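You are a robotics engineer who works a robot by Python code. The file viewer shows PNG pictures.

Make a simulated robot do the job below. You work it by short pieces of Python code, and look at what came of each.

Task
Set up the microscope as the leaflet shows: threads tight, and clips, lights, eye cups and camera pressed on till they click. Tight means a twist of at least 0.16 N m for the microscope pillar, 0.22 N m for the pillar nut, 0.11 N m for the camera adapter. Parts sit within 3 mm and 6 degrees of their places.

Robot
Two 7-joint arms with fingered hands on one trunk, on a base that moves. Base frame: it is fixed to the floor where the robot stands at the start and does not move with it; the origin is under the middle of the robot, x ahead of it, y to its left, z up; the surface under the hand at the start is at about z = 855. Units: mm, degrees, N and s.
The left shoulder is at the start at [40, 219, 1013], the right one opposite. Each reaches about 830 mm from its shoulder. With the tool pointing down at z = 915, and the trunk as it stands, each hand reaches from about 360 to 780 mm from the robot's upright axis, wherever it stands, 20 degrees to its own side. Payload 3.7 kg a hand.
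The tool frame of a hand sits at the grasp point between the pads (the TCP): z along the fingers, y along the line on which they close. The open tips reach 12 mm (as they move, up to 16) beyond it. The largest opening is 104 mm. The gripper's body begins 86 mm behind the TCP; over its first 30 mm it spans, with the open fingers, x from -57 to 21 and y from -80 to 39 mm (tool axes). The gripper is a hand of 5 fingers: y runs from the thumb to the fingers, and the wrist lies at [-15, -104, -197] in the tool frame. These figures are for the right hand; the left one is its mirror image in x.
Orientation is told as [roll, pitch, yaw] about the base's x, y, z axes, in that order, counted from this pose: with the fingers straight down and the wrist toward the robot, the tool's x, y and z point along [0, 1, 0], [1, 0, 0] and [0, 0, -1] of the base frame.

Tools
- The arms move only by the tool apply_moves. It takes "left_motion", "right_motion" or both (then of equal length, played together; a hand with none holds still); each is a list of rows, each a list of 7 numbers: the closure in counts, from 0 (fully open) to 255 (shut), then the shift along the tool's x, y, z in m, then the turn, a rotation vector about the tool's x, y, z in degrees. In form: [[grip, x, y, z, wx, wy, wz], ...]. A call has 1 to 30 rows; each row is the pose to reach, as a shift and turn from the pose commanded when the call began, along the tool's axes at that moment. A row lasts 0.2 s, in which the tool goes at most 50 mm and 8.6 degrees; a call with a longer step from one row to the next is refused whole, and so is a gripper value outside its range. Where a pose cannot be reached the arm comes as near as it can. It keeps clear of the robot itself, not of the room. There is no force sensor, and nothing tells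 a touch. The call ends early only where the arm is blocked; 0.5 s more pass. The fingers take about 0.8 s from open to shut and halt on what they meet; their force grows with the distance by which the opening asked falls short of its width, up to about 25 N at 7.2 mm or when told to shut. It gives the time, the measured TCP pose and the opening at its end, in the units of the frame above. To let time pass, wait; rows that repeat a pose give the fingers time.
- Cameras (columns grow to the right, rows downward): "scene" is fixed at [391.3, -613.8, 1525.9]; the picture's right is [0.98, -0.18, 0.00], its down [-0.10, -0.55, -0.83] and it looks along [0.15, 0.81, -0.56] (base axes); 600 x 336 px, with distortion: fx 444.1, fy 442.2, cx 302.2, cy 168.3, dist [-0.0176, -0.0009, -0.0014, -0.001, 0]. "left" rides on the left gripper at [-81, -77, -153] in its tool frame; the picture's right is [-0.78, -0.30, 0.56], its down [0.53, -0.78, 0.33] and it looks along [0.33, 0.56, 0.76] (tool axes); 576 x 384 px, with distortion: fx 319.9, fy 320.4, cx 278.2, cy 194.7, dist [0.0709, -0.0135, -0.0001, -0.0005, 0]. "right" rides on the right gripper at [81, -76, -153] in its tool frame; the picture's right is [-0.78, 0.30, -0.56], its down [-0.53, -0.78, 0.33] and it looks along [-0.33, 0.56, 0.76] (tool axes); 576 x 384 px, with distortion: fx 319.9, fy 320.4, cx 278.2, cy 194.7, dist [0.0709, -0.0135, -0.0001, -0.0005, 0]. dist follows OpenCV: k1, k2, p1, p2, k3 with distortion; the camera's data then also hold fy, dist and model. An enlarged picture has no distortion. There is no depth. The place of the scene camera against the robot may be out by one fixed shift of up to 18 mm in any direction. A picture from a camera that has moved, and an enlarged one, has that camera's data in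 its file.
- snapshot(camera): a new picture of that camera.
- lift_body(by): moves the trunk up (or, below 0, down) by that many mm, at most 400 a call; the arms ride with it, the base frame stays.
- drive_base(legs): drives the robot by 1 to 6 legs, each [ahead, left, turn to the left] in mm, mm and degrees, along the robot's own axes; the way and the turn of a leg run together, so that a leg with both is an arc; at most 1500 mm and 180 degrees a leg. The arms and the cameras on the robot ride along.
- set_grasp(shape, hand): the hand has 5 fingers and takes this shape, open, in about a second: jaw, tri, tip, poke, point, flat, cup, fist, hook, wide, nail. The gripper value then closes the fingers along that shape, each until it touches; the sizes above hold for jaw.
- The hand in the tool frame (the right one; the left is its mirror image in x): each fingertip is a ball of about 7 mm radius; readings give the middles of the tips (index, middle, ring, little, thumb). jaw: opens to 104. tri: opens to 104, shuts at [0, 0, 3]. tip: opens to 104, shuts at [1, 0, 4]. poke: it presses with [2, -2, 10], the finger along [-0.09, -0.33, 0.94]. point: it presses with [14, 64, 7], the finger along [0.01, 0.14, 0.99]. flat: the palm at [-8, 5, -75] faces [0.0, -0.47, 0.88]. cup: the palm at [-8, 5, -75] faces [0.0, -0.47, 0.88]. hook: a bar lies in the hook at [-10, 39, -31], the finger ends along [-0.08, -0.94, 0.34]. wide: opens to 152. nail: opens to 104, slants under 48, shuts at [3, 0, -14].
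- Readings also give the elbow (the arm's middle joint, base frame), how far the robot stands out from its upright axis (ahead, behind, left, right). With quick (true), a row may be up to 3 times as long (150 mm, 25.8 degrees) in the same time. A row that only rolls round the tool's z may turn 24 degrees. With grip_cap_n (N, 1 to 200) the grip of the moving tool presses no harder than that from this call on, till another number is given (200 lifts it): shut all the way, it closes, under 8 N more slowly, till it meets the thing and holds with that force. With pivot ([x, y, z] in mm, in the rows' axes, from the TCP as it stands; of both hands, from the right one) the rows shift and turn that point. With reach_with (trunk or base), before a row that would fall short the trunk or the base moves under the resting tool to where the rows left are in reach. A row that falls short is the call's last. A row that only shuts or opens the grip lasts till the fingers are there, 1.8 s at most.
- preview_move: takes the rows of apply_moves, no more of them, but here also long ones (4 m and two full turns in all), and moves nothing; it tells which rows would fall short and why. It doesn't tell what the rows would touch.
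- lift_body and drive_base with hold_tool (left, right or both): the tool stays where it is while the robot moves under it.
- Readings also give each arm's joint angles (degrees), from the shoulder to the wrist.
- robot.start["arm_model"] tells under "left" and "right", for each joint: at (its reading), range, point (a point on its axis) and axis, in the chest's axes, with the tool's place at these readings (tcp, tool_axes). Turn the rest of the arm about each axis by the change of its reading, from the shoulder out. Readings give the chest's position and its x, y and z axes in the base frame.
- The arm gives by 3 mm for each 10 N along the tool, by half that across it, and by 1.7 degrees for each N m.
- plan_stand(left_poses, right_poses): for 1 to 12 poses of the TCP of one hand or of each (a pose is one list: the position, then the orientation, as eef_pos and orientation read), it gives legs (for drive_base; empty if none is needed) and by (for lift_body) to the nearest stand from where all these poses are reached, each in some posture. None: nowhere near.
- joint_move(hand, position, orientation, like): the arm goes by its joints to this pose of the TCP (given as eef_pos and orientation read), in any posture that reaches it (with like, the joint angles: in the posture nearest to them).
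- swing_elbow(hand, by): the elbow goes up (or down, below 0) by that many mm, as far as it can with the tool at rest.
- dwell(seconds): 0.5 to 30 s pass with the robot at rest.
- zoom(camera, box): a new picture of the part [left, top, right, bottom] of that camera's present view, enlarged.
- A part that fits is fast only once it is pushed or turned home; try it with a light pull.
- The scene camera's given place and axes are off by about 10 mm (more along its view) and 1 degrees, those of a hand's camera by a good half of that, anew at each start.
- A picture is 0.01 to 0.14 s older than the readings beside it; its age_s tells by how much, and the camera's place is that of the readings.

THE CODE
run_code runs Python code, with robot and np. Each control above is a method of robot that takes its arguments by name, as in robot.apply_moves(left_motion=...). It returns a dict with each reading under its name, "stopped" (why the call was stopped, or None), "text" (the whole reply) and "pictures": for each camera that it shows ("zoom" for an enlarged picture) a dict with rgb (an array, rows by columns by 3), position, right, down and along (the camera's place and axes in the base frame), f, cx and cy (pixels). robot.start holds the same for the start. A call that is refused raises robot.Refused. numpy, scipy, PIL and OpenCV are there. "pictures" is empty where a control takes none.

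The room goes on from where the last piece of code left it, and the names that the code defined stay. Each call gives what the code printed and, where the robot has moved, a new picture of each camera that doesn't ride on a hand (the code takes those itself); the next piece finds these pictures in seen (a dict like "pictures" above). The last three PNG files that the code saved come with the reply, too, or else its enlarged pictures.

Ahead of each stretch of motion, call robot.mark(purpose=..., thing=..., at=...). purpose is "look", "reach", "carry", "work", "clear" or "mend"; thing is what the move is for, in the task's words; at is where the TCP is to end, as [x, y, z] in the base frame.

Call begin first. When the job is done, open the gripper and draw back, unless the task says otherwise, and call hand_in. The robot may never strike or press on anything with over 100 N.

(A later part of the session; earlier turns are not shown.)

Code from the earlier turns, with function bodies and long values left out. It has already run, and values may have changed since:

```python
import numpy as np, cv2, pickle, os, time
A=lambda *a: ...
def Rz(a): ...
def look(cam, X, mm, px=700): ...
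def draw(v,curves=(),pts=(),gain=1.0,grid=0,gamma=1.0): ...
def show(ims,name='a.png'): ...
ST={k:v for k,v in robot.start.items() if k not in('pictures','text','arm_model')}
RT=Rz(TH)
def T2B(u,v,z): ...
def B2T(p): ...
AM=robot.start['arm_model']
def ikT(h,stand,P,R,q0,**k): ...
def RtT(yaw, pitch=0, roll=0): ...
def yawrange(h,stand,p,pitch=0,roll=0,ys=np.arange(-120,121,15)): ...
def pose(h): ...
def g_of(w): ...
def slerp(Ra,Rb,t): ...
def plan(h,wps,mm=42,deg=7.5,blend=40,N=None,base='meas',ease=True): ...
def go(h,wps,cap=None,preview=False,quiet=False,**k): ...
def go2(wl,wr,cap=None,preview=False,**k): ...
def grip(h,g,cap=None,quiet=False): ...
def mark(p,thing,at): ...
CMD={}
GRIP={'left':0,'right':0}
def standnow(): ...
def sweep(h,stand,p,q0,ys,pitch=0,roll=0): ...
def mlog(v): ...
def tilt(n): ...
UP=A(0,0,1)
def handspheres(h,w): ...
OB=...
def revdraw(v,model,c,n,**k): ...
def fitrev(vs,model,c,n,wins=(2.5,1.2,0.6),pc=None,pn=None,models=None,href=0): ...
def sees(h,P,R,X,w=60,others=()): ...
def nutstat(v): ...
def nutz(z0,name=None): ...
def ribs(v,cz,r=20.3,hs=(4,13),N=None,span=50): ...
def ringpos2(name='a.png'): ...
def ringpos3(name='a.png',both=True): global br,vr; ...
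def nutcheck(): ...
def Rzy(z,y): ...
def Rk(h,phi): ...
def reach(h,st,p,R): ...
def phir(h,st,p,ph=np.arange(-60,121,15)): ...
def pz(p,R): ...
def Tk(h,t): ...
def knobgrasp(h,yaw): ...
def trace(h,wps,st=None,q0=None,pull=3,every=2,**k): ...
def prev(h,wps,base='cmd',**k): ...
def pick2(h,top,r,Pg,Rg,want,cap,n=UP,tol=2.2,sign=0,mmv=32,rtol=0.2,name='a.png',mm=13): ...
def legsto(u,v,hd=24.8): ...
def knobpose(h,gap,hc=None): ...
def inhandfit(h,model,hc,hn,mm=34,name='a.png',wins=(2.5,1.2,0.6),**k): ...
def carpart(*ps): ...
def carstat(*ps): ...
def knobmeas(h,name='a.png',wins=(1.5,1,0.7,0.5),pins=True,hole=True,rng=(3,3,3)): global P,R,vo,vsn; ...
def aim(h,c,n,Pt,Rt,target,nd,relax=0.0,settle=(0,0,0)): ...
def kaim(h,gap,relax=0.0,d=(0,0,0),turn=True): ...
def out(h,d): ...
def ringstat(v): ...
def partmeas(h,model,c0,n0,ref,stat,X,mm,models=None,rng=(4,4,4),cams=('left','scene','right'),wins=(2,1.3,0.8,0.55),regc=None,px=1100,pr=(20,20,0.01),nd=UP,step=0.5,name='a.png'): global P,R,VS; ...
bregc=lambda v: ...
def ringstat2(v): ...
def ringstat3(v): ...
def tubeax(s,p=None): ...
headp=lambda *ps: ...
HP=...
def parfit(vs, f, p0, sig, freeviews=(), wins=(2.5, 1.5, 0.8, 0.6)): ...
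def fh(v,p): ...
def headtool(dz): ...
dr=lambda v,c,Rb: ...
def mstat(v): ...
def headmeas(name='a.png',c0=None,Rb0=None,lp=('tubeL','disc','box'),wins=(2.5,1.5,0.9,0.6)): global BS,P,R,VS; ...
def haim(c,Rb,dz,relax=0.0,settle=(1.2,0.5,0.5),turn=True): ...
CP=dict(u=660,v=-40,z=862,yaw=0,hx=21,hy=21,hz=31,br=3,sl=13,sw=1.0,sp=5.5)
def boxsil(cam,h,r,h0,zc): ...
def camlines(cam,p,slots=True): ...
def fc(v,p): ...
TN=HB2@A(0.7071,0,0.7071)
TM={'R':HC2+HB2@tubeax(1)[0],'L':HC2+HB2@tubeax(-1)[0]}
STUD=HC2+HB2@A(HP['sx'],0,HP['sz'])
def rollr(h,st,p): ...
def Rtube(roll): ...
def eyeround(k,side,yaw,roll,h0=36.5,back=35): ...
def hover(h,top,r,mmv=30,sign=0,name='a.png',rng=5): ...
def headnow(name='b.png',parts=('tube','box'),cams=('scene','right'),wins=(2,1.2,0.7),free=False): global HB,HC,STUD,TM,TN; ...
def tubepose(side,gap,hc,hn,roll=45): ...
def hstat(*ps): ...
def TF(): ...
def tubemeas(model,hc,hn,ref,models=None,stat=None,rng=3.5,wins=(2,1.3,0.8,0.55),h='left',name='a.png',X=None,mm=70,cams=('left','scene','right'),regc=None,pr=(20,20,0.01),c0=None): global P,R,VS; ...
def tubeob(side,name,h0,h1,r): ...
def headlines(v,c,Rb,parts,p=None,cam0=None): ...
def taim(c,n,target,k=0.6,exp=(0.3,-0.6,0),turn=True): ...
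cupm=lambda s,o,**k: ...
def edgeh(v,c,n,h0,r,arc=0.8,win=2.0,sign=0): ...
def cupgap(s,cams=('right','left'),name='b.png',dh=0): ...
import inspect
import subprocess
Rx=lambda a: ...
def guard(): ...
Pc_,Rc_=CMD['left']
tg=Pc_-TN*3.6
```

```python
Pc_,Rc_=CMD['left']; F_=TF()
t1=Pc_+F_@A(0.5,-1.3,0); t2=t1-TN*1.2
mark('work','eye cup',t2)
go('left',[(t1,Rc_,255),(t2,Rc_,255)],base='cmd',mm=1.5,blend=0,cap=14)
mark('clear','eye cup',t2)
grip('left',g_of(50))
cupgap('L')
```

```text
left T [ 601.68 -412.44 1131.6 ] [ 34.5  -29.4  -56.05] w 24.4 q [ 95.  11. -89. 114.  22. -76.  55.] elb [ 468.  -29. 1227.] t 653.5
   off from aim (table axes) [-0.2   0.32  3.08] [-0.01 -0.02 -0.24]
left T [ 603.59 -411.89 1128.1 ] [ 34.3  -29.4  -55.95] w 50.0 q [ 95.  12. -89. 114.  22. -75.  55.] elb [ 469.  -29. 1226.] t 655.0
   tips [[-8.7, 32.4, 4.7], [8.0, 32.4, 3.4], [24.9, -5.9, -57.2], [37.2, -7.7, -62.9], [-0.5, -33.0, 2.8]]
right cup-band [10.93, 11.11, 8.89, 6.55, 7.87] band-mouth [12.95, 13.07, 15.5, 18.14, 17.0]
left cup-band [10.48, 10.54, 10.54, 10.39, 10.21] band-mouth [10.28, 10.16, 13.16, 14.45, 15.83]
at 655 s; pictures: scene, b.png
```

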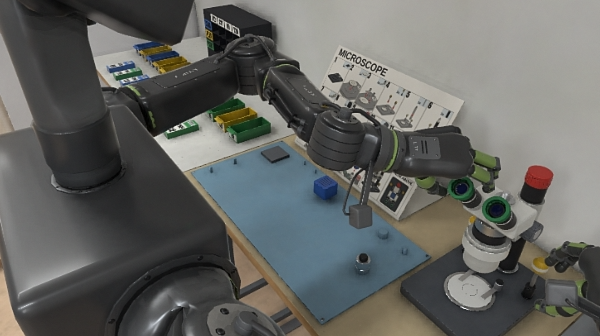

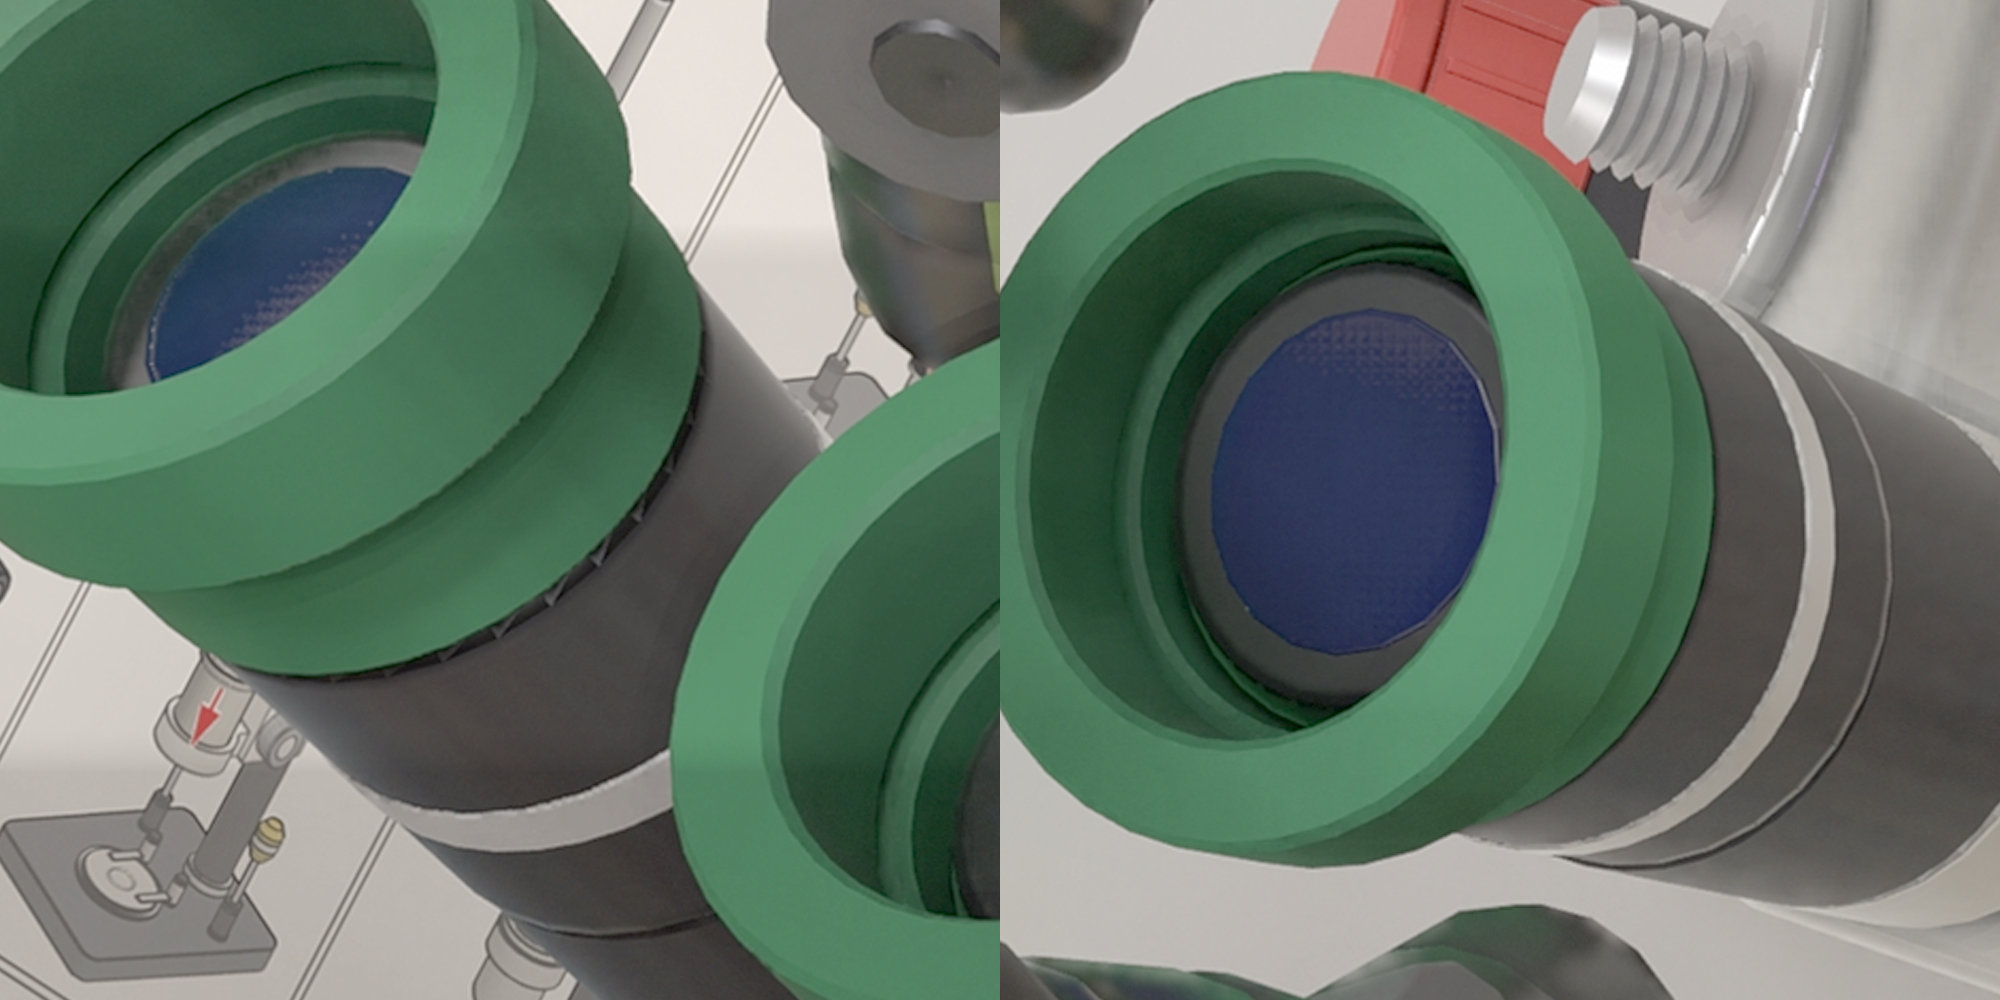

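```python
guard()
OB['eyL0']=(OB['eyL0'][0],OB['eyL0'][1],17,OB['eyR0'][3],OB['eyR0'][4]); OB['eyL1']=(605,-412,17,OB['eyR1'][3],OB['eyR1'][4])
st=standnow(); print(st, ST['trunk travel left (down, up)'])
print('yaws -120..120 step 15')
for du,dv,z in [(0,0,st[3]),(0,0,1230),(10,-100,1230),(10,-160,1230),(10,-220,1230),(10,-280,1230),(10,-220,1198)]:
    s=(st[0]+du,st[1]+dv,st[2],z)
    print(du,dv,z,'L stud',yawrange('left',s,(683,-442,1112)),'L adap',yawrange('left',s,(555,-275,872)),'L cam',yawrange('left',s,(645,-40,880)),'R stud',yawrange('right',s,(683,-442,1112)))
print('R adap',yawrange('right',st,(555,-275,872)))
va=look('scene',T2B(555,-275,875),34,900); show([draw(va,gamma=0.6)],'a.png')
```

```text
(np.float64(114.71868220195518), np.float64(-292.93211492399877), 24.8, 1199.1) [-436.0, 35.0]
yaws -120..120 step 15
0 0 1199.1 L stud ...#####0#....... L adap ########0######## L cam ########0######## R stud .#######0########
0 0 1230 L stud ..######0#....... L adap ########0######## L cam ########0######## R stud ########0########
10 -100 1230 L stud .#######0####.... L adap ########0######## L cam ########0######## R stud .#######0########
10 -160 1230 L stud ########0######.. L adap ########0######## L cam ..######0######## R stud ...#####0########
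10 -220 1230 L stud ########0#######. L adap ########0######## L cam ...#####0######## R stud .....###0#######.
10 -280 1230 L stud ########0######## L adap ########0######## L cam .....###0######## R stud ......##0######..
10 -220 1198 L stud ########0#######. L adap ########0######## L cam ...#####0######## R stud .....###0#######.
R adap ########0########
at 655 s; pictures: a.png
```

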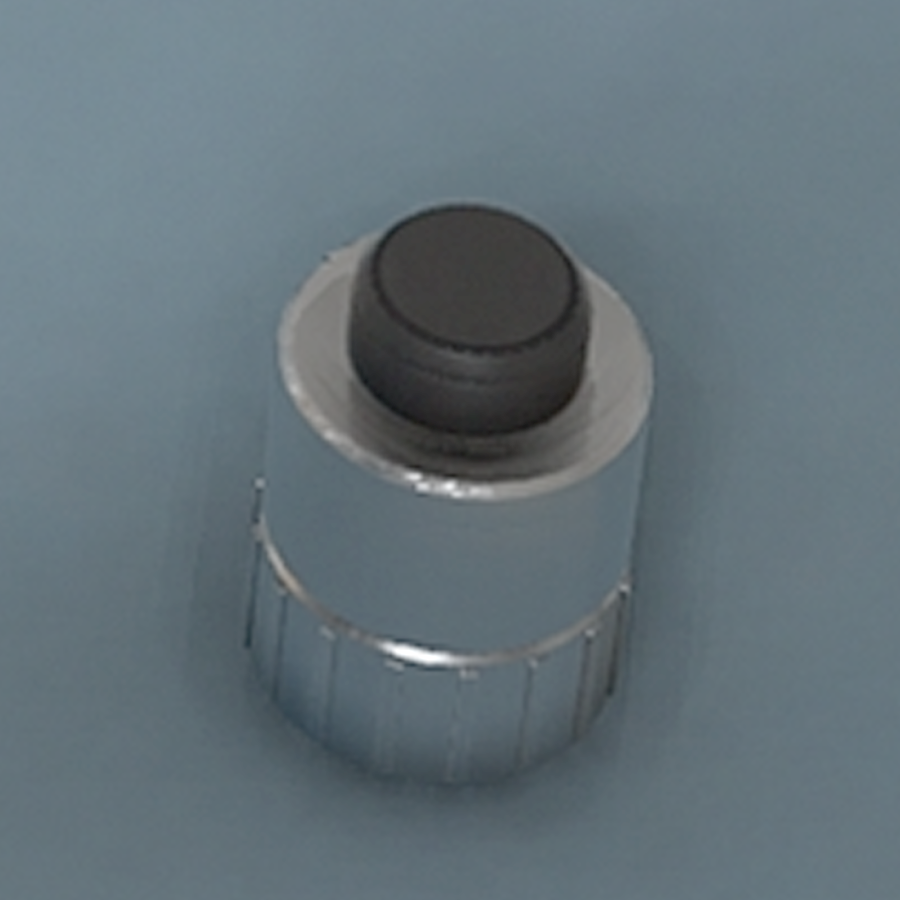

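```python
qL=A(ST['left_joint angles']); print(qL,ST['right_joint angles'])
for dv,z in [(-130,1200),(-190,1200),(-190,1225)]:
    s=(st[0]+8,st[1]+dv,st[2],z); print(dv,z)
    q0,e,_=ikT('left',s,T2B(683,-442,1114),RtT(-30),qL,it=80,pull=3)
    sweep('left',s,(683,-442,1114),q0,[-30,-50,-70,-90,-110]); sweep('left',s,(683,-442,1114),q0,[-10,10,30,50,70,90])
```

```text
[ 94.7  11.5 -88.9 114.   21.7 -75.4  54.9] [60.8, 82.0, -63.6, 108.0, 119.9, -27.3, -13.4]
-130 1200
   -30 ok  [ 94.  17. -76.  83.  71. -76.  36.] elb [ 470. -127. 1227.]
   -50 ok  [ 90.  18. -69.  78.  80. -74.   9.] elb [ 471. -126. 1209.]
   -70 ok  [ 88.  15. -64.  68.  90. -78. -18.] elb [ 475. -142. 1199.]
   -90 ok  [ 88.   9. -60.  54.  97. -87. -44.] elb [ 479. -174. 1202.]
   -110 ok  [  92.   -2.  -55.   31.   97. -101.  -72.] elb [ 479. -231. 1223.]
   -10 ok  [ 98.  14. -82.  84.  65. -83.  60.] elb [ 471. -145. 1249.]
   10 ok  [103.   9. -87.  80.  65. -91.  80.] elb [ 471. -175. 1271.]
   30 ok  [106.   2. -92.  72.  69. -99.  96.] elb [ 468. -213. 1286.]
   50 ok  [ 106.   -6.  -94.   59.   72. -108.  108.] elb [ 464. -256. 1287.]
   70 ok  [ 107.  -15. -101.   41.   80. -113.  117.] elb [ 451. -307. 1287.]
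   90 NO  [ 111.  -21. -119.   30.  103. -113.  129.] elb [ 437. -333. 1294.]
-190 1200
   -30 ok  [ 93.  27. -74.  88.  73. -77.  32.] elb [ 455. -139. 1219.]
   -50 ok  [ 89.  26. -67.  82.  83. -75.   5.] elb [ 456. -141. 1202.]
   -70 ok  [ 87.  23. -63.  72.  93. -80. -22.] elb [ 463. -158. 1193.]
   -90 ok  [ 88.  17. -60.  59. 100. -90. -46.] elb [ 472. -189. 1197.]
   -110 ok  [  90.    8.  -58.   40.  102. -102.  -71.] elb [ 479. -237. 1214.]
   -10 ok  [ 97.  24. -80.  90.  66. -83.  56.] elb [ 458. -153. 1242.]
   10 ok  [102.  19. -87.  88.  65. -91.  78.] elb [ 462. -179. 1267.]
   30 ok  [106.  12. -93.  82.  69. -98.  95.] elb [ 464. -215. 1288.]
   50 ok  [ 108.    5.  -97.   71.   75. -106.  110.] elb [ 465. -254. 1298.]
   70 ok  [ 108.   -2. -101.   57.   81. -113.  121.] elb [ 463. -296. 1297.]
   90 ok  [ 113.  -13. -121.   38.  104. -113.  129.] elb [ 448. -352. 1309.]
-190 1225
   -30 ok  [ 89.  27. -74.  90.  70. -75.  33.] elb [ 454. -136. 1228.]
   -50 ok  [ 86.  27. -68.  84.  81. -74.   5.] elb [ 454. -137. 1211.]
   -70 ok  [ 84.  23. -63.  74.  91. -78. -22.] elb [ 461. -154. 1203.]
   -90 ok  [ 85.  18. -60.  61.  99. -88. -47.] elb [ 470. -184. 1207.]
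   -110 ok  [  88.    9.  -59.   43.  102. -100.  -72.] elb [ 479. -231. 1223.]
   -10 ok  [ 94.  24. -80.  92.  63. -82.  57.] elb [ 459. -150. 1249.]
   10 ok  [ 99.  19. -87.  90.  62. -90.  79.] elb [ 465. -177. 1274.]
   30 ok  [103.  13. -93.  83.  66. -98.  97.] elb [ 468. -212. 1296.]
   50 ok  [ 105.    6.  -97.   73.   73. -105.  112.] elb [ 469. -252. 1307.]
   70 ok  [ 105.   -2.  -99.   59.   78. -113.  123.] elb [ 469. -292. 1304.]
   90 ok  [ 109.  -11. -116.   41.   98. -113.  132.] elb [ 456. -344. 1318.]
at 655 s; pictures: none, as the robot has not moved
```

```python
print(HP)
def dcyl(X,c,n,r,h0,h1):
    d=X-c; h=d@n; rr=np.linalg.norm(d-np.outer(h,n),axis=1)-r; hh=np.maximum(h0-h,h-h1)
    return np.where((rr<0)&(hh<0),np.maximum(rr,hh),np.hypot(np.maximum(rr,0),np.maximum(hh,0)))
def dbox(X,lo,hi):
    T=X@RT; q=np.maximum(A(lo)-T,T-A(hi)); return np.linalg.norm(np.maximum(q,0),axis=1)+np.minimum(q.max(1),0)
def dscope(X):
    D={'box':dbox(X,(647,-490,1051),(705,-394,1085))}
    for s in'LR':
        D['tube'+s]=dcyl(X,TM[s],TN,15.6,-23,21); D['col'+s]=dcyl(X,TM[s],TN,17.5,-40,-23); D['cup'+s]=dcyl(X,TM[s],TN,18.5,21,37)
    for k in['ltR','ltL','nutN','spS','carS','carB','carR','knobL','knobR','objb','phone','rackw','pillar']:
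        u,v,r,z0,z1=OB[k]; D[k]=dcyl(X,T2B(u,v,0),UP,r,z0,z1)
    D['table']=np.where((X@RT)[:,0]>380,X[:,2]-854,999); return D
def hs(h,P,R,w):
    S=handspheres(h,w); return np.c_[P+S[:,:3]@R.T,S[:,3]]
def armS(pts): return np.c_[np.linspace(pts[5],pts[3],7)[1:],[45]*5+[60]]
def dss(S1,S2): return (np.linalg.norm(S1[:,None,:3]-S2[None,:,:3],axis=2)-S1[:,None,3]-S2[None,:,3])
SN=(st[0]+6,st[1]-160,st[2],1205)
LS=[]; q_=qL
for y in[-30,-50,-70,-90,-10,10,30,55]:
    q_,e,pts=ikT('left',SN,T2B(683,-442,1112),RtT(y),qL if y in(-30,-10) else q_,it=80,pull=3); LS.append(np.vstack([hs('left',T2B(683,-442,1112),RtT(y),44),armS(pts)]))
LS=np.vstack(LS); qR=A(ST['right_joint angles'])
lft=RT@A(0,1,0); ub=RT@A(0.7071,0,0.7071); res=[]
for s0 in(-4,4):
  for flip in(1,-1):
    for phi in(-45,-30,-15,0,15,30,45):
      for psi in(-30,-15,0,15,30):
        z=np.cos(np.radians(phi))*lft+np.sin(np.radians(phi))*ub; y=flip*(np.cos(np.radians(phi))*ub-np.sin(np.radians(phi))*lft)
        z=np.cos(np.radians(psi))*z-np.sin(np.radians(psi))*TN; Rb_=np.array([np.cross(y,z),y,z]).T; Pb_=TM['R']+TN*s0+Rb_@A(0,2,-1)
        q,e,pts=ikT('right',SN,Pb_,Rb_,qR,it=80,pull=3)
        if e>1: continue
        S=np.vstack([hs('right',Pb_,Rb_,30),armS(pts)]); So=hs('right',Pb_,Rb_,46); D=dscope(So[:,:3]); m=min((float((d-So[:,3]).min()),k) for k,d in D.items() if k!='tubeR')
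        rg=A(AM['right']['range']); mj=np.minimum(q-rg[:,0],rg[:,1]-q).min()
        res.append((round(dss(S,LS).min(),1),round(m[0],1),m[1],s0,flip,phi,psi,q.round(0),round(mj),B2T(pts[3]).round(0)))
res.sort(key=lambda r:-min(r[0],r[1]*3+8))
for r_ in res[:24]: print(r_)
```

```text
{'tx': np.float64(51.93557539146559), 'tz': np.float64(50.26476755544207), 'ty': np.float64(30.983177897101793), 'tr': np.float64(15.258352986603276), 'tl': np.float64(23.10959588301062), 'ti': np.float64(12.088763304139361), 'sx': np.float64(-6.939951430325373), 'dz': np.float64(37.24571081225439), 'dr': 16, 'sz': np.float64(48.66102126089016), 'px': 5.0, 'ta': 45.0, 'hx': np.float64(28.983299486940723), 'hy': np.float64(48.00322065007053), 'hz': np.float64(33.8269897600155), 'br': np.float64(5.195623173097498), 'pz': -13, 'pr': 19.5}
(np.float64(16.3), 7.7, 'cupR', 4, -1, 45, -30, array([ 36.,  14., -23.,  70., 134., -85., 122.]), 30, array([ 361., -743.,  970.]))
(np.float64(16.3), 5.6, 'cupR', 4, -1, 45, 30, array([  44.,   41.,  -42.,  117.,   87.,  -41., -138.]), 27, array([ 343., -873., 1041.]))
(np.float64(16.0), 8.5, 'cupR', 4, 1, 45, 15, array([ 16.,  18., -46., 109.,  85.,  42.,  -3.]), 35, array([ 262., -757.,  917.]))
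(np.float64(16.0), 7.6, 'cupR', 4, -1, 45, -15, array([ 50.,  39., -62.,  86., -12.,  55., -67.]), 58, array([ 366., -858., 1050.]))
(np.float64(16.0), 8.7, 'cupR', 4, -1, 45, 15, array([ 70.,  53., -84., 110., -10.,  20., -41.]), 34, array([ 358., -912., 1141.]))
(np.float64(15.9), 7.9, 'cupR', 4, -1, 45, 0, array([ 55.,  47., -68.,  99., -12.,  37., -54.]), 45, array([ 354., -892., 1082.]))
(np.float64(15.8), 11.8, 'colR', -4, -1, 45, -30, array([ 37.,  13., -22.,  67., 133., -87., 121.]), 28, array([ 365., -739.,  972.]))
(np.float64(15.5), 10.5, 'colR', -4, -1, 45, -15, array([ 50.,  38., -62.,  84., -12.,  56., -67.]), 59, array([ 368., -854., 1048.]))
(np.float64(15.4), 7.7, 'cupR', 4, 1, 45, 0, array([  1., -21.,  -5.,  97., 148., -35., -82.]), 2, array([ 191., -559.,  911.]))
(np.float64(15.2), 9.6, 'colR', -4, -1, 45, 0, array([ 54.,  46., -68.,  97., -12.,  38., -55.]), 47, array([ 356., -888., 1079.]))
(np.float64(14.8), 9.3, 'colR', -4, -1, 45, 15, array([ 69.,  52., -83., 108., -10.,  20., -41.]), 36, array([ 360., -909., 1136.]))
(np.float64(13.8), 9.7, 'cupR', 4, 1, 45, 30, array([ 19.,  19., -50., 118., 111.,  52., -36.]), 26, array([ 275., -762.,  924.]))
(np.float64(13.6), 9.5, 'colR', -4, 1, 45, 15, array([ 16.,  17., -46., 107.,  83.,  42.,  -1.]), 37, array([ 263., -755.,  917.]))
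(np.float64(13.2), 7.3, 'cupR', 4, 1, 45, -15, array([  9., -21.,  -1.,  82., 154., -54., -79.]), 2, array([ 231., -560.,  917.]))
(np.float64(12.3), 9.6, 'colR', -4, 1, 45, 30, array([ 19.,  19., -50., 117., 110.,  51., -35.]), 27, array([ 275., -760.,  923.]))
(np.float64(11.6), 9.9, 'colR', -4, 1, 45, 0, array([  2., -21.,  -4.,  95., 148., -36., -83.]), 2, array([ 196., -559.,  911.]))
(np.float64(11.4), 11.7, 'colR', -4, -1, 30, -30, array([ 48.,  16., -31.,  58., 134., -97., 125.]), 18, array([ 403., -751., 1016.]))
(np.float64(11.3), 10.4, 'colR', -4, -1, 30, -15, array([ 45.,  26., -36.,  76., 134., -79., 139.]), 30, array([ 379., -801., 1014.]))
(np.float64(11.0), 7.7, 'cupR', 4, -1, 30, -30, array([ 47.,  17., -31.,  61., 135., -95., 126.]), 20, array([ 399., -756., 1014.]))
(np.float64(10.9), 5.6, 'cupR', 4, -1, 30, 30, array([  48.,   35.,  -36.,  109.,   94.,  -63., -149.]), 23, array([ 369., -847., 1042.]))
(np.float64(14.6), 0.9, 'cupR', -4, -1, 45, 30, array([  42.,   40.,  -41.,  115.,   88.,  -42., -140.]), 29, array([ 342., -868., 1034.]))
(np.float64(10.7), 7.6, 'cupR', 4, -1, 30, -15, array([ 45.,  27., -36.,  78., 134., -78., 140.]), 30, array([ 376., -806., 1015.]))
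(np.float64(10.5), 0.9, 'cupR', -4, -1, 30, 30, array([  47.,   35.,  -36.,  108.,   94.,  -63., -151.]), 21, array([ 369., -844., 1039.]))
(np.float64(10.2), 2.3, 'table', -4, 1, 45, -15, array([ 10., -21.,  -0.,  80., 154., -55., -79.]), 2, array([ 236., -560.,  919.]))
at 655 s; pictures: none, as the robot has not moved
```

```python
st=standnow()
def Rbrace(yaw=0,pitch=0):
    z=RT@Rz(yaw)@A(0,-np.cos(np.radians(pitch)),-np.sin(np.radians(pitch))); y=RT@Rz(yaw)@A(1,0,0); return np.array([np.cross(y,z),y,z]).T
RS=[]; 
for y in[0,-20,-40,-60,-75,20,40,60,75]:
    q_,e,pts=ikT('right',st,T2B(683,-442,1110),RtT(y),qR if y in(0,) else (q0_ if y==20 else q_),it=120,pull=3)
    if y==0: q0_=q_
    print(y,e<1,q_.round(0),B2T(pts[3]).round(0)); RS.append(np.vstack([hs('right',T2B(683,-442,1110),RtT(y),44),armS(pts)]))
RS=np.vstack(RS)
WB=84
for yaw in(0,10):
  for pitch in(0,12,24):
    Rb_=Rbrace(yaw,pitch); Pb_=T2B(712.5,-403,1068)-Rb_@A(0,WB/2+7,4)
    q,e,pts=ikT('left',st,Pb_,Rb_,qL,it=100,pull=3); So=hs('left',Pb_,Rb_,WB); D=dscope(So[:,:3])
    m=sorted((round(float((d-So[:,3]).min()),1),k,int((d-So[:,3]).argmin())) for k,d in D.items())[:4]
    print(yaw,pitch,e<1,q.round(0),B2T(pts[3]).round(0),round(dss(np.vstack([So,armS(pts)]),RS).min()),m,sees('left',Pb_,Rb_,[STUD,STUD-UP*11,STUD+UP*25],w=WB))
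```

```text
0 True [ 95.  37. -77.  95.  65. -85.  56.] [ 417. -689. 1230.]
-20 True [101.  33. -86.  93.  64. -93.  78.] [ 427. -666. 1256.]
-40 True [ 105.   26.  -93.   87.   67. -100.   97.] [ 437. -634. 1280.]
-60 True [ 108.   19.  -99.   78.   74. -107.  112.] [ 446. -597. 1296.]
-75 True [ 109.   14. -102.   69.   79. -112.  122.] [ 451. -569. 1299.]
20 True [ 90.  40. -71.  93.  72. -77.  32.] [ 409. -702. 1212.]
40 True [ 86.  40. -65.  87.  83. -76.   6.] [ 410. -701. 1196.]
60 True [ 84.  36. -60.  77.  93. -80. -21.] [ 420. -687. 1187.]
75 True [ 85.  32. -58.  68.  99. -87. -39.] [ 431. -668. 1188.]
0 0 True [ 40.  17. -47.  93.  53. -20.  78.] [364.   2. 970.] 19 [(-0.5, 'box', 4), (7.7, 'colL', 0), (8.5, 'tubeL', 0), (17.3, 'knobL', 9)] (array([ 587., -246., 1149.]), [(340, 218, 223, 37), (327, 226, 226, 33), (372, 199, 219, 47)])
0 12 True [ 44.  16. -46.  96.  46. -34.  81.] [379.   1. 985.] 18 [(-0.5, 'box', 4), (7.7, 'colL', 0), (8.5, 'tubeL', 0), (19.5, 'knobL', 8)] (array([ 587., -267., 1180.]), [(345, 209, 215, 40), (333, 219, 219, 35), (375, 186, 207, 50)])
0 24 True [ 51.  17. -49.  98.  43. -46.  84.] [ 403.    4. 1015.] 18 [(-0.5, 'box', 4), (7.7, 'colL', 0), (8.5, 'tubeL', 0), (20.1, 'knobL', 8)] (array([ 587., -293., 1206.]), [(347, 200, 206, 42), (336, 211, 212, 38), (373, 174, 195, 51)])
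10 0 True [ 29.   6. -37.  99.  24. -28.  90.] [326. -56. 930.] 19 [(-1.1, 'box', 5), (6.5, 'colL', 0), (7.6, 'tubeL', 0), (18.0, 'knobL', 9)] (array([ 562., -270., 1149.]), [(340, 224, 216, 36), (327, 232, 218, 32), (374, 204, 211, 47)])
10 12 True [ 36.   8. -40. 102.  22. -43.  93.] [355. -43. 952.] 18 [(-1.9, 'box', 5), (6.5, 'colL', 0), (7.6, 'tubeL', 0), (19.6, 'knobL', 8)] (array([ 565., -291., 1180.]), [(344, 216, 208, 38), (331, 225, 212, 34), (375, 192, 199, 49)])
10 24 True [ 45.  10. -46. 102.  23. -55.  94.] [389. -32. 987.] 18 [(-2.0, 'box', 5), (3.8, 'tubeL', 1), (6.5, 'colL', 0), (20.4, 'knobL', 8)] (array([ 570., -316., 1206.]), [(345, 208, 199, 40), (334, 218, 205, 36), (372, 181, 187, 50)])
at 655 s; pictures: none, as the robot has not moved
```

```python
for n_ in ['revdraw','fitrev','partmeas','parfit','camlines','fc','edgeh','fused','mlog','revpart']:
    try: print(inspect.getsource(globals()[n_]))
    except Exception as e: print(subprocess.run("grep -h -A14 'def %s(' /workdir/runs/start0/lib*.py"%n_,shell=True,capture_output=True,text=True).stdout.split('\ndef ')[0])
print(CP)
```

```text
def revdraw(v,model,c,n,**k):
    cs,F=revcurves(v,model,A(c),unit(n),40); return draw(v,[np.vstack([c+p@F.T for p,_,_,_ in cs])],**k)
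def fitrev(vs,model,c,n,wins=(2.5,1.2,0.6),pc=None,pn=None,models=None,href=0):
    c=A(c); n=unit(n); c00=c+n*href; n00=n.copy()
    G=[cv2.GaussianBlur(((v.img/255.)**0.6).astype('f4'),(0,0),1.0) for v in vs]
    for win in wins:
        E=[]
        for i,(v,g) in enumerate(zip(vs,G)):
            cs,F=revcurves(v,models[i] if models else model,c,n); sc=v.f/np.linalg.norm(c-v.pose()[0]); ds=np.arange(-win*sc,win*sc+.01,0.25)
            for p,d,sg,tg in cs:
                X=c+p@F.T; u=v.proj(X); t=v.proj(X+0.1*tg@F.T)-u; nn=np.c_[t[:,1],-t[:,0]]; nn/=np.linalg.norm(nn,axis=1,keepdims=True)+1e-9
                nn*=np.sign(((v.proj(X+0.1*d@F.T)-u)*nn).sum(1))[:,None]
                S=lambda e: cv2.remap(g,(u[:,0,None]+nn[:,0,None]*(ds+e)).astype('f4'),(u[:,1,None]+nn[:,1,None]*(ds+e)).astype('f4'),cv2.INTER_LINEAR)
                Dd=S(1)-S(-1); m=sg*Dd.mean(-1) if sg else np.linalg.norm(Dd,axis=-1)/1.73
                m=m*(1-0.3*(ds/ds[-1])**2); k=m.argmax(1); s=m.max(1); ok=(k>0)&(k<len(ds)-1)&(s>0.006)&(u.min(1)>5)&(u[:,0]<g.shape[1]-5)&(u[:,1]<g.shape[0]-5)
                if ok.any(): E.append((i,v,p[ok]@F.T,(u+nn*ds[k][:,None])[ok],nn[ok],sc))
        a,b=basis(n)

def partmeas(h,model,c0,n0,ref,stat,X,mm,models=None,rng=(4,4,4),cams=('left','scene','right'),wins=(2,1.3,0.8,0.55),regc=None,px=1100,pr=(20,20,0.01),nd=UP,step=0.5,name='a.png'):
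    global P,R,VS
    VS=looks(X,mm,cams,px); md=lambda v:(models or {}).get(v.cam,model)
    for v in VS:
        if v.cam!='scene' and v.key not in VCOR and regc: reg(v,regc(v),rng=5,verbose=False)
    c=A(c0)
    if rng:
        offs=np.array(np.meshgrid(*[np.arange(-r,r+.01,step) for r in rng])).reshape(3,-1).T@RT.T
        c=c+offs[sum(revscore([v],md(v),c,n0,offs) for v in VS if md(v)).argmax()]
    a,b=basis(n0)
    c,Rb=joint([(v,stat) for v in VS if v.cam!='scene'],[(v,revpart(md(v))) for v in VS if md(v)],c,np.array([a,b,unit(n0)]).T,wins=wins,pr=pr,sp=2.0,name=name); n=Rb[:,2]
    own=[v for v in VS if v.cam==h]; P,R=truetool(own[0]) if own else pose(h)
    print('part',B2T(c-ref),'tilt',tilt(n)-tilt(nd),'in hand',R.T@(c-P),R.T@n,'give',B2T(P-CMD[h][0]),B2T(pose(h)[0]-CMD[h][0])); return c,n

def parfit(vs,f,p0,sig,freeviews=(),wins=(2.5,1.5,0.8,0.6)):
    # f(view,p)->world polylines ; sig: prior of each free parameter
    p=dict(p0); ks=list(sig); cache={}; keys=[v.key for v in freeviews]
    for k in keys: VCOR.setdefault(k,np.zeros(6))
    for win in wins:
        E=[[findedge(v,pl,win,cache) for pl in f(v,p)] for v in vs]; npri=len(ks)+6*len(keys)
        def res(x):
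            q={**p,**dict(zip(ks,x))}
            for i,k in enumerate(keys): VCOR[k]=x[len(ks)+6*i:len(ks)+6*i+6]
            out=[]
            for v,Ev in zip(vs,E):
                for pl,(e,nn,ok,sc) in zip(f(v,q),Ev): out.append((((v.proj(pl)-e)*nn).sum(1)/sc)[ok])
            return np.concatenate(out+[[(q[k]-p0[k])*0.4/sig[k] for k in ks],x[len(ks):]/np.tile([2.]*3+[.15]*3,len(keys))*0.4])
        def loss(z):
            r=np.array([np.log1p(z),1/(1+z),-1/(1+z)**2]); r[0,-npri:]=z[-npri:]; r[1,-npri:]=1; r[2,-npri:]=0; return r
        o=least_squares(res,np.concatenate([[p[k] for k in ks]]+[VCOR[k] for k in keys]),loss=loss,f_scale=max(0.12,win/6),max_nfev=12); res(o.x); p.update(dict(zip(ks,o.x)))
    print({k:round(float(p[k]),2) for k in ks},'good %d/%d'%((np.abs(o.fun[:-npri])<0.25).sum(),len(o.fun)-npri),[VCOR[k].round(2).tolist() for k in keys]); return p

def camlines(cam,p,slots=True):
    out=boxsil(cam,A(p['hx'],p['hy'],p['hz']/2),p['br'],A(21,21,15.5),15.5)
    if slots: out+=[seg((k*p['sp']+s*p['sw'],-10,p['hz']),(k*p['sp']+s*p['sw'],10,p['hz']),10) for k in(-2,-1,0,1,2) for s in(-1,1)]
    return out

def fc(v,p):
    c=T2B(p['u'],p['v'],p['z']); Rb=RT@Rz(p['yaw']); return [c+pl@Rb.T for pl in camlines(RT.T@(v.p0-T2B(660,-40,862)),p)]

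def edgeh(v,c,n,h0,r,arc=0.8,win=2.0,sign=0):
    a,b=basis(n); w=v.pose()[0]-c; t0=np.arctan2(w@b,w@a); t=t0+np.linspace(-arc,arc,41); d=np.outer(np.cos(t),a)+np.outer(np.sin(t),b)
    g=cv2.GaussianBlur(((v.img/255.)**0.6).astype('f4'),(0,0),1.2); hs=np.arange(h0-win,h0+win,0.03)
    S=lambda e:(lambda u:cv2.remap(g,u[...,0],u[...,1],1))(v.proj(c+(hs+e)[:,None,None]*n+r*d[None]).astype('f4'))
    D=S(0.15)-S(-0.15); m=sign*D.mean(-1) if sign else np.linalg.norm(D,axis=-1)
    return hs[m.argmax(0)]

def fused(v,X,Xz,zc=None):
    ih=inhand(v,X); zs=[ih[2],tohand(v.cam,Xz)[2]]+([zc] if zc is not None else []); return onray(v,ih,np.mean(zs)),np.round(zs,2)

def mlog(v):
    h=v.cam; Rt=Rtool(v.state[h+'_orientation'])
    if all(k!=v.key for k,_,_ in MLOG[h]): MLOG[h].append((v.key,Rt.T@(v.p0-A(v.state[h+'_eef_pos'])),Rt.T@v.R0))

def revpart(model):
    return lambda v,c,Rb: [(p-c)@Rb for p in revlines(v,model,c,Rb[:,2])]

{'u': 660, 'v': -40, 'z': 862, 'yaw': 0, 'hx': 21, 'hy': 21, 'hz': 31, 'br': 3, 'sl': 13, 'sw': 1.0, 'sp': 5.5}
at 655 s; pictures: none, as the robot has not moved
```

```python
cA=T2B(555.1,-275.4,854.3)
ADR=[('c',39.5,7.5,'all'),('c',30,9,'near'),('c',30,14,'all'),('c',13,14.3,'near'),('c',0.5,14.5,'near'),('l',14,29,14),('l',31,36,9)]
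def sub(v,X,mm):
    u=v.proj(X); s=v.f*mm/np.linalg.norm(X-v.pose()[0]); return u,s
for nm in['S0','S5','L0','L1','L5','L6','Rr0','R1','R6']:
    v=globals()[nm]; u,s=sub(v,cA+UP*20,34); print(nm,v.img.shape,u.round(0),round(s))
show([revdraw(va,ADR,cA,UP,gamma=0.6)],'a.png')
```

```text
S0 (1832, 2316, 3) [1017. 1379.] 100
S5 (1317, 2560, 3) [1107.  862.] 100
L0 (1505, 2222, 3) [2319. -183.] 68
L1 (1504, 1728, 3) [1812.  466.] 89
L5 (1505, 2222, 3) [1707.  603.] 151
L6 (1505, 2222, 3) [1897. -686.] 91
Rr0 (1503, 1564, 3) [979. 763.] 85
R1 (1178, 1564, 3) [343. 999.] 104
R6 (1505, 2222, 3) [1058. 1278.] 97
at 655 s; pictures: a.png
```

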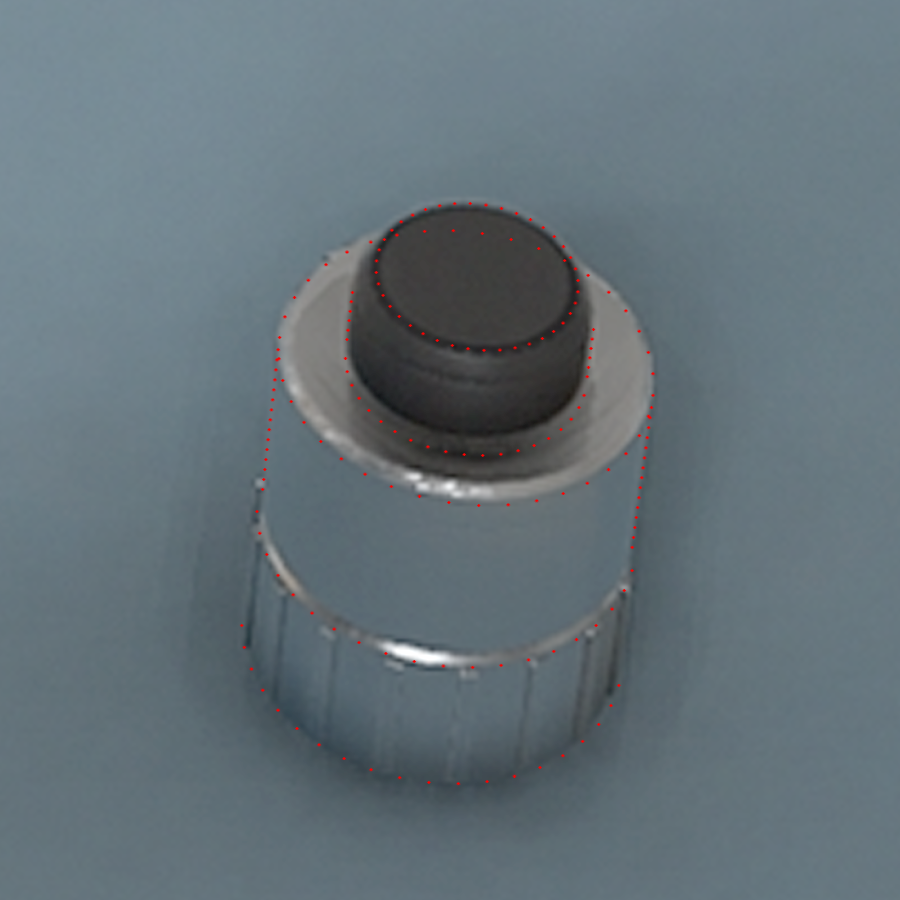

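```python
ADR=[('c',39.3,7.4,'all'),('c',31.5,8.7,'near'),('c',30.7,14,'all'),('c',13,14.3,'near'),('c',0.5,14.5,'near'),('l',14,29,14),('l',32,36,8.7)]
WB=90; RBR=Rbrace(0,15); PBR=T2B(712.3,-403,1068)-RBR@A(0,WB/2+7,4)
U_=RT@A(1,0,0); V_=RT@A(0,1,0)
PL0,RL0=CMD['left']; PR0,RR0=CMD['right']
def both(wl,wr,show_=True,extraR=None,**k):
    kk={**k,'base':'cmd'}; n=max(len(plan('left',wl,**kk)[1]),len(plan('right',wr,**kk)[1])) if wl and wr else len(plan('left' if wl else 'right',wl or wr,**kk)[1])
    N=n*3; out={}; 
    pl={h:(plan(h,w,N=N,**kk)[1] if w else [(CMD[h][0],CMD[h][1],GRIP[h])]*N) for h,w in(('left',wl),('right',wr))}
    q={h:A(ST[h+'_joint angles']) for h in pl}; best={}; st=standnow()
    for i in range(N):
        S={}
        for h in pl:
            P_,R_,g=pl[h][i]; q[h],e,pts=ikT(h,st,P_,R_,q[h],it=15,pull=1); w=104*(1-g/255.) if g<254 else ST[h+'_grip_width']
            S[h]=np.vstack([hs(h,P_,R_,w),armS(pts)])
            if h=='right' and extraR is not None: S[h]=np.vstack([S[h],np.c_[P_+extraR[:,:3]@R_.T,extraR[:,3]]])
            D=dscope(S[h][:,:3])
            for k_ in('cam','adap'):
                if k_ in OB: u,v,r,z0,z1=OB[k_]; D[k_]=dcyl(S[h][:,:3],T2B(u,v,0),UP,r,z0,z1)
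            for k_,d in D.items():
                d=d-S[h][:,3]; key=h[0]+':'+k_
                if key not in best or d.min()<best[key][0]: best[key]=(round(float(d.min()),1),i,int(d.argmin()))
        d=dss(S['left'],S['right'])
        if 'hands' not in best or d.min()<best['hands'][0]: best['hands']=(round(float(d.min()),1),i,np.unravel_index(d.argmin(),d.shape)[0].item(),np.unravel_index(d.argmin(),d.shape)[1].item())
    print(n,'rows;',N,sorted([(v,k_) for k_,v in best.items() if v[0]<25 or k_=='hands']))
for YA in(20,35,50):
    RA=RtT(YA); PA=cA+UP*24-RA@A(0,-2,0)
    wl=[(PL0+TN*26,RL0,g_of(54)),(T2B(590,-345,1145),slerp(RL0,RBR,0.4),g_of(70)),(PBR+RBR@A(0,5,-45),RBR,g_of(WB)),(PBR+U_*5,RBR,g_of(WB))]
    wr=[(T2B(530,-490,1000),RtT((20+YA)/2,10,10),g_of(48)),(T2B(540,-320,945),RA,g_of(44)),(PA+UP*32,RA,g_of(44))]
    print(YA); both(wl,wr)
```

```text
20
17 rows; 51 [((3.2, 50, 5), 'l:box'), ((3.4, 0, 0), 'l:cupL'), ((8.8, 50, 0), 'l:colL'), ((9.1, 0, 4), 'l:cupR'), ((9.3, 50, 0), 'l:tubeL'), ((9.7, 50, 0), 'r:adap'), ((18.1, 0, 4), 'l:tubeR'), ((18.1, 50, 8), 'l:knobL'), ((21.8, 50, 25, 23), 'hands'), ((23.5, 50, 8), 'l:carB')]
35
17 rows; 51 [((3.2, 50, 5), 'l:box'), ((3.4, 0, 0), 'l:cupL'), ((8.8, 50, 0), 'l:colL'), ((9.1, 0, 4), 'l:cupR'), ((9.3, 50, 0), 'l:tubeL'), ((9.7, 50, 0), 'r:adap'), ((18.1, 0, 4), 'l:tubeR'), ((18.1, 50, 8), 'l:knobL'), ((21.9, 50, 21, 20), 'hands'), ((23.5, 50, 8), 'l:carB')]
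50
17 rows; 51 [((3.2, 50, 5), 'l:box'), ((3.4, 0, 0), 'l:cupL'), ((8.8, 50, 0), 'l:colL'), ((9.1, 0, 4), 'l:cupR'), ((9.3, 50, 0), 'l:tubeL'), ((9.7, 50, 0), 'r:adap'), ((18.1, 0, 4), 'l:tubeR'), ((18.1, 50, 8), 'l:knobL'), ((18.2, 50, 21, 20), 'hands'), ((23.5, 50, 8), 'l:carB')]
at 655 s; pictures: none, as the robot has not moved
```

```python
for YA in(30,42):
  for back_ in(35,55):
    RA=RtT(YA); PA=cA+UP*24-RA@A(0,-2,0)
    wl=[(PL0+TN*26,RL0,g_of(54)),(T2B(595,-345,1140),slerp(RL0,RBR,0.45),g_of(70)),(PBR+RBR@A(0,5,-back_),RBR,g_of(WB))]
    wr=[(T2B(530,-490,1000),RtT((20+YA)/2,10,10),g_of(48)),(T2B(540,-320,945),RA,g_of(44)),(PA+UP*32,RA,g_of(44))]
    print(YA,back_); both(wl,wr)
```

```text
30 35
17 rows; 51 [((3.4, 0, 0), 'l:cupL'), ((9.1, 0, 4), 'l:cupR'), ((9.7, 50, 0), 'r:adap'), ((13.1, 0, 0), 'l:tubeL'), ((16.9, 48, 4), 'l:box'), ((17.9, 0, 4), 'l:tubeR'), ((24.3, 38, 0, 19), 'hands')]
30 55
17 rows; 51 [((3.4, 0, 0), 'l:cupL'), ((9.1, 0, 4), 'l:cupR'), ((9.7, 50, 0), 'r:adap'), ((13.1, 0, 0), 'l:tubeL'), ((17.9, 0, 4), 'l:tubeR'), ((29.1, 40, 0, 20), 'hands')]
42 35
17 rows; 51 [((3.4, 0, 0), 'l:cupL'), ((9.1, 0, 4), 'l:cupR'), ((9.7, 50, 0), 'r:adap'), ((13.1, 0, 0), 'l:tubeL'), ((16.9, 48, 4), 'l:box'), ((17.9, 0, 4), 'l:tubeR'), ((20.6, 39, 0, 20), 'hands')]
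42 55
17 rows; 51 [((3.4, 0, 0), 'l:cupL'), ((9.1, 0, 4), 'l:cupR'), ((9.7, 50, 0), 'r:adap'), ((13.1, 0, 0), 'l:tubeL'), ((17.9, 0, 4), 'l:tubeR'), ((24.0, 40, 0, 20), 'hands')]
at 655 s; pictures: none, as the robot has not moved
```

```python
YA=25; RA=RtT(YA); PA=cA+UP*24-RA@A(0,-2,0)
wl=[(PL0+TN*30,RL0,g_of(54)),(T2B(595,-340,1145),slerp(RL0,RBR,0.45),g_of(70)),(PBR+RBR@A(0,5,-55),RBR,g_of(WB))]
wr=[(T2B(515,-500,985),RtT(22,10,10),g_of(48)),(T2B(510,-335,935),RA,g_of(44)),(PA+UP*34+RA@A(-8,-6,0),RA,g_of(44)),(PA+UP*32,RA,g_of(44))]
both(wl,wr,blend=25); print(prev('left',wl),prev('right',wr))
print([ (B2T(p[0]).round(0)) for p in plan('right',wr,base='cmd',blend=25)[1]])
```

```text
17 rows; 51 [((3.3, 0, 0), 'l:cupL'), ((9.1, 0, 4), 'l:cupR'), ((9.2, 47, 4), 'r:adap'), ((13.1, 0, 0), 'l:tubeL'), ((17.9, 0, 4), 'l:tubeR'), ((51.5, 45, 0, 20), 'hands')]
17 every row is in reach 11 every row is in reach
[array([ 595., -559., 1044.]), array([ 567., -538., 1023.]), array([ 539., -517., 1002.]), array([ 517., -491.,  983.]), array([ 514., -453.,  971.]), array([ 512., -414.,  959.]), array([ 511., -375.,  947.]), array([ 514., -337.,  935.]), array([ 536., -306.,  922.]), array([ 553., -285.,  913.]), array([ 557., -275.,  910.])]
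at 655 s; pictures: scene
```

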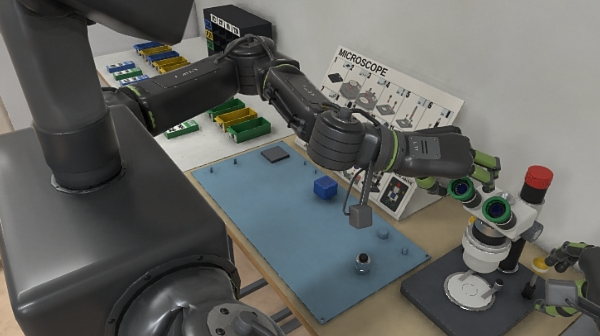

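```python
wr=[(T2B(515,-500,985),RtT(22,10,10),g_of(48)),(T2B(510,-335,942),RA,g_of(44)),(PA+UP*40+RA@A(-8,-6,0),RA,g_of(44)),(PA+UP*35,RA,g_of(44))]
mark('reach','camera adapter',PA+UP*35)
go2(wl,wr,base='cmd',blend=25)
vr=look('right',cA+UP*20,36,900); mlog(vr)
c_,n_,q_=fitrev([vr],ADR,cA,UP,(3,1.5,0.8),pn=0.001); print(B2T(c_-cA),tilt(n_),q_)
show([revdraw(vr,ADR,c_,n_,gamma=0.7)],'a.png')
```

```text
left T [ 665.09 -345.49 1083.3 ] [-75.1   -0.2    0.15] w 91.1 q [ 56.  32. -58. 101.  52. -28.  91.] elb [ 388.   78. 1053.] t 659.6
   off from aim (table axes) [-0.21  0.52  0.03] [-0.1  -0.2   0.15]
right T [ 557.72 -272.73  914.1 ] [-0.1   0.   24.85] w 44.0 q [ 66.  23. -80. 112.  37. -80.  61.] elb [ 426. -619. 1080.] t 659.6
   off from aim (table axes) [0.81 1.82 0.8 ] [-0.09 -0.04 -0.15]
[ 0.33 -1.32  0.69] [-0.  0.] [[112, 250]]
at 660 s; pictures: scene, a.png
```

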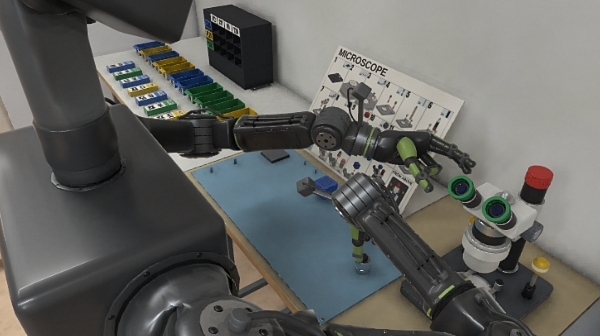

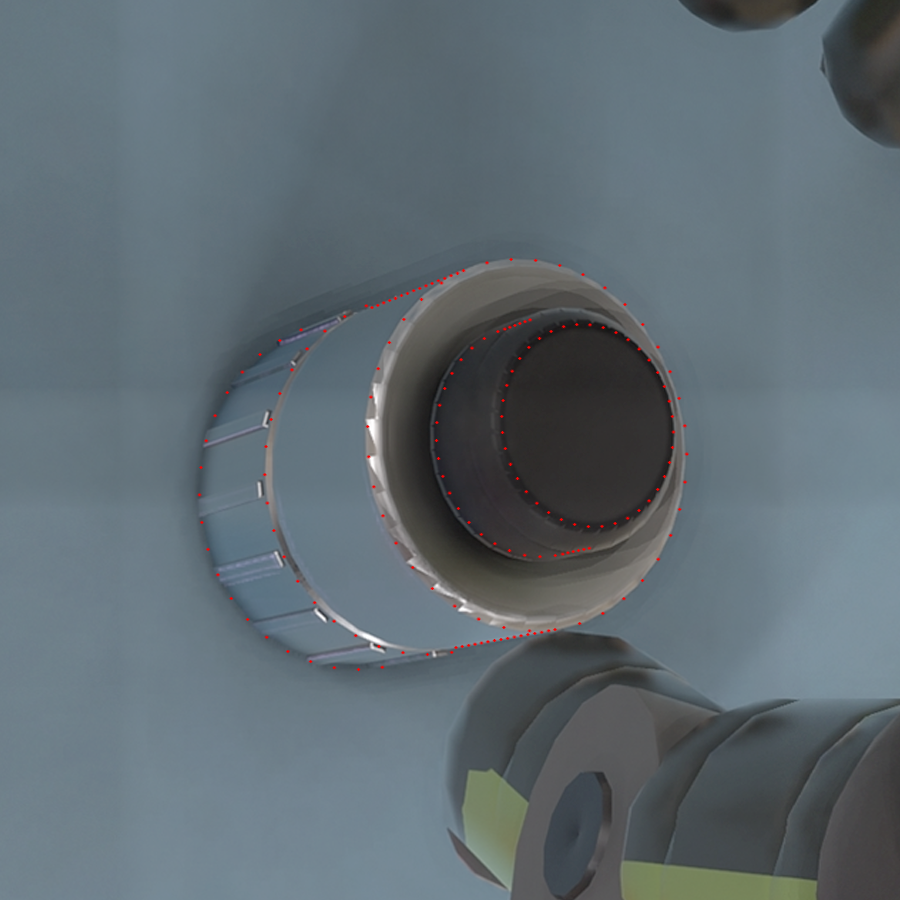

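```python
ADR=[('c',39.3,7.5,'all'),('c',31.4,8.9,'near'),('c',30.8,14,'all'),('c',12.8,14.3,'near'),('c',0.5,14.5,'near'),('l',14,29,14),('l',32,36,8.9)]
Pg=PA+RT@A(1.0,-2.0,0)
mark('reach','camera adapter',Pg)
go('right',[(Pg,RA)],base='cmd',mm=13)
hcA,hnA=inhandfit('right',ADR,A(0,-2,24),A(0,0,-1.),mm=36,pn=0.001)
print(ST['right_fingertips'])
```

```text
right T [ 557.9  -275.68  881.7 ] [-0.2   0.   24.85] w 44.0 q [ 62.  24. -82. 110.  32. -76.  61.] elb [ 418. -620. 1064.] t 660.8
   off from aim (table axes) [-0.01  0.87  3.4 ] [-0.18 -0.08 -0.15]
right [ 1.34 -2.74 24.69] [ 0. -0. -1.] [[172, 247]]
[[7.8, 29.6, 4.6], [-8.6, 29.5, 4.0], [-24.7, -7.1, -55.8], [-35.7, -8.6, -62.5], [0.1, -30.2, 3.3]]
at 661 s; pictures: scene, a.png
```

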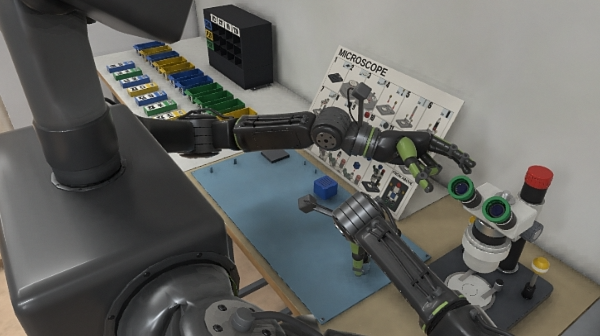

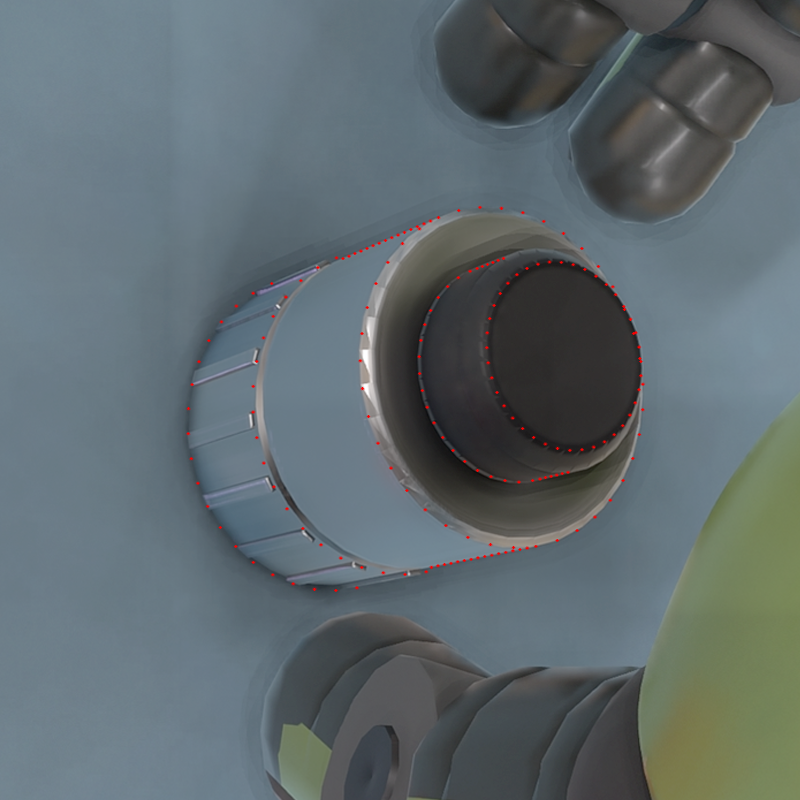

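```python
grip('right',255,cap=12)
OB.pop('adap',None)
hcA,hnA=inhandfit('right',ADR,A(0,-2,25),A(0,0,-1.),mm=36)
print('bottom by reading',pose('right')[0][2]-854.3)
```

```text
right T [ 557.67 -275.46  882.1 ] [-0.1   0.   24.95] w 18.4 q [ 62.  24. -82. 110.  32. -76.  61.] elb [ 414. -624. 1061.] t 662.3
   tips [[9.3, 18.5, 3.9], [-7.7, 15.1, 4.9], [-25.3, -7.0, -58.5], [-36.3, -7.7, -63.9], [0.2, -18.8, 3.0]]
right [ 1.55  0.15 24.38] [ 0.01 -0.   -1.  ] [[200, 243]]
bottom by reading 27.800000000000068
at 662 s; pictures: scene, a.png
```

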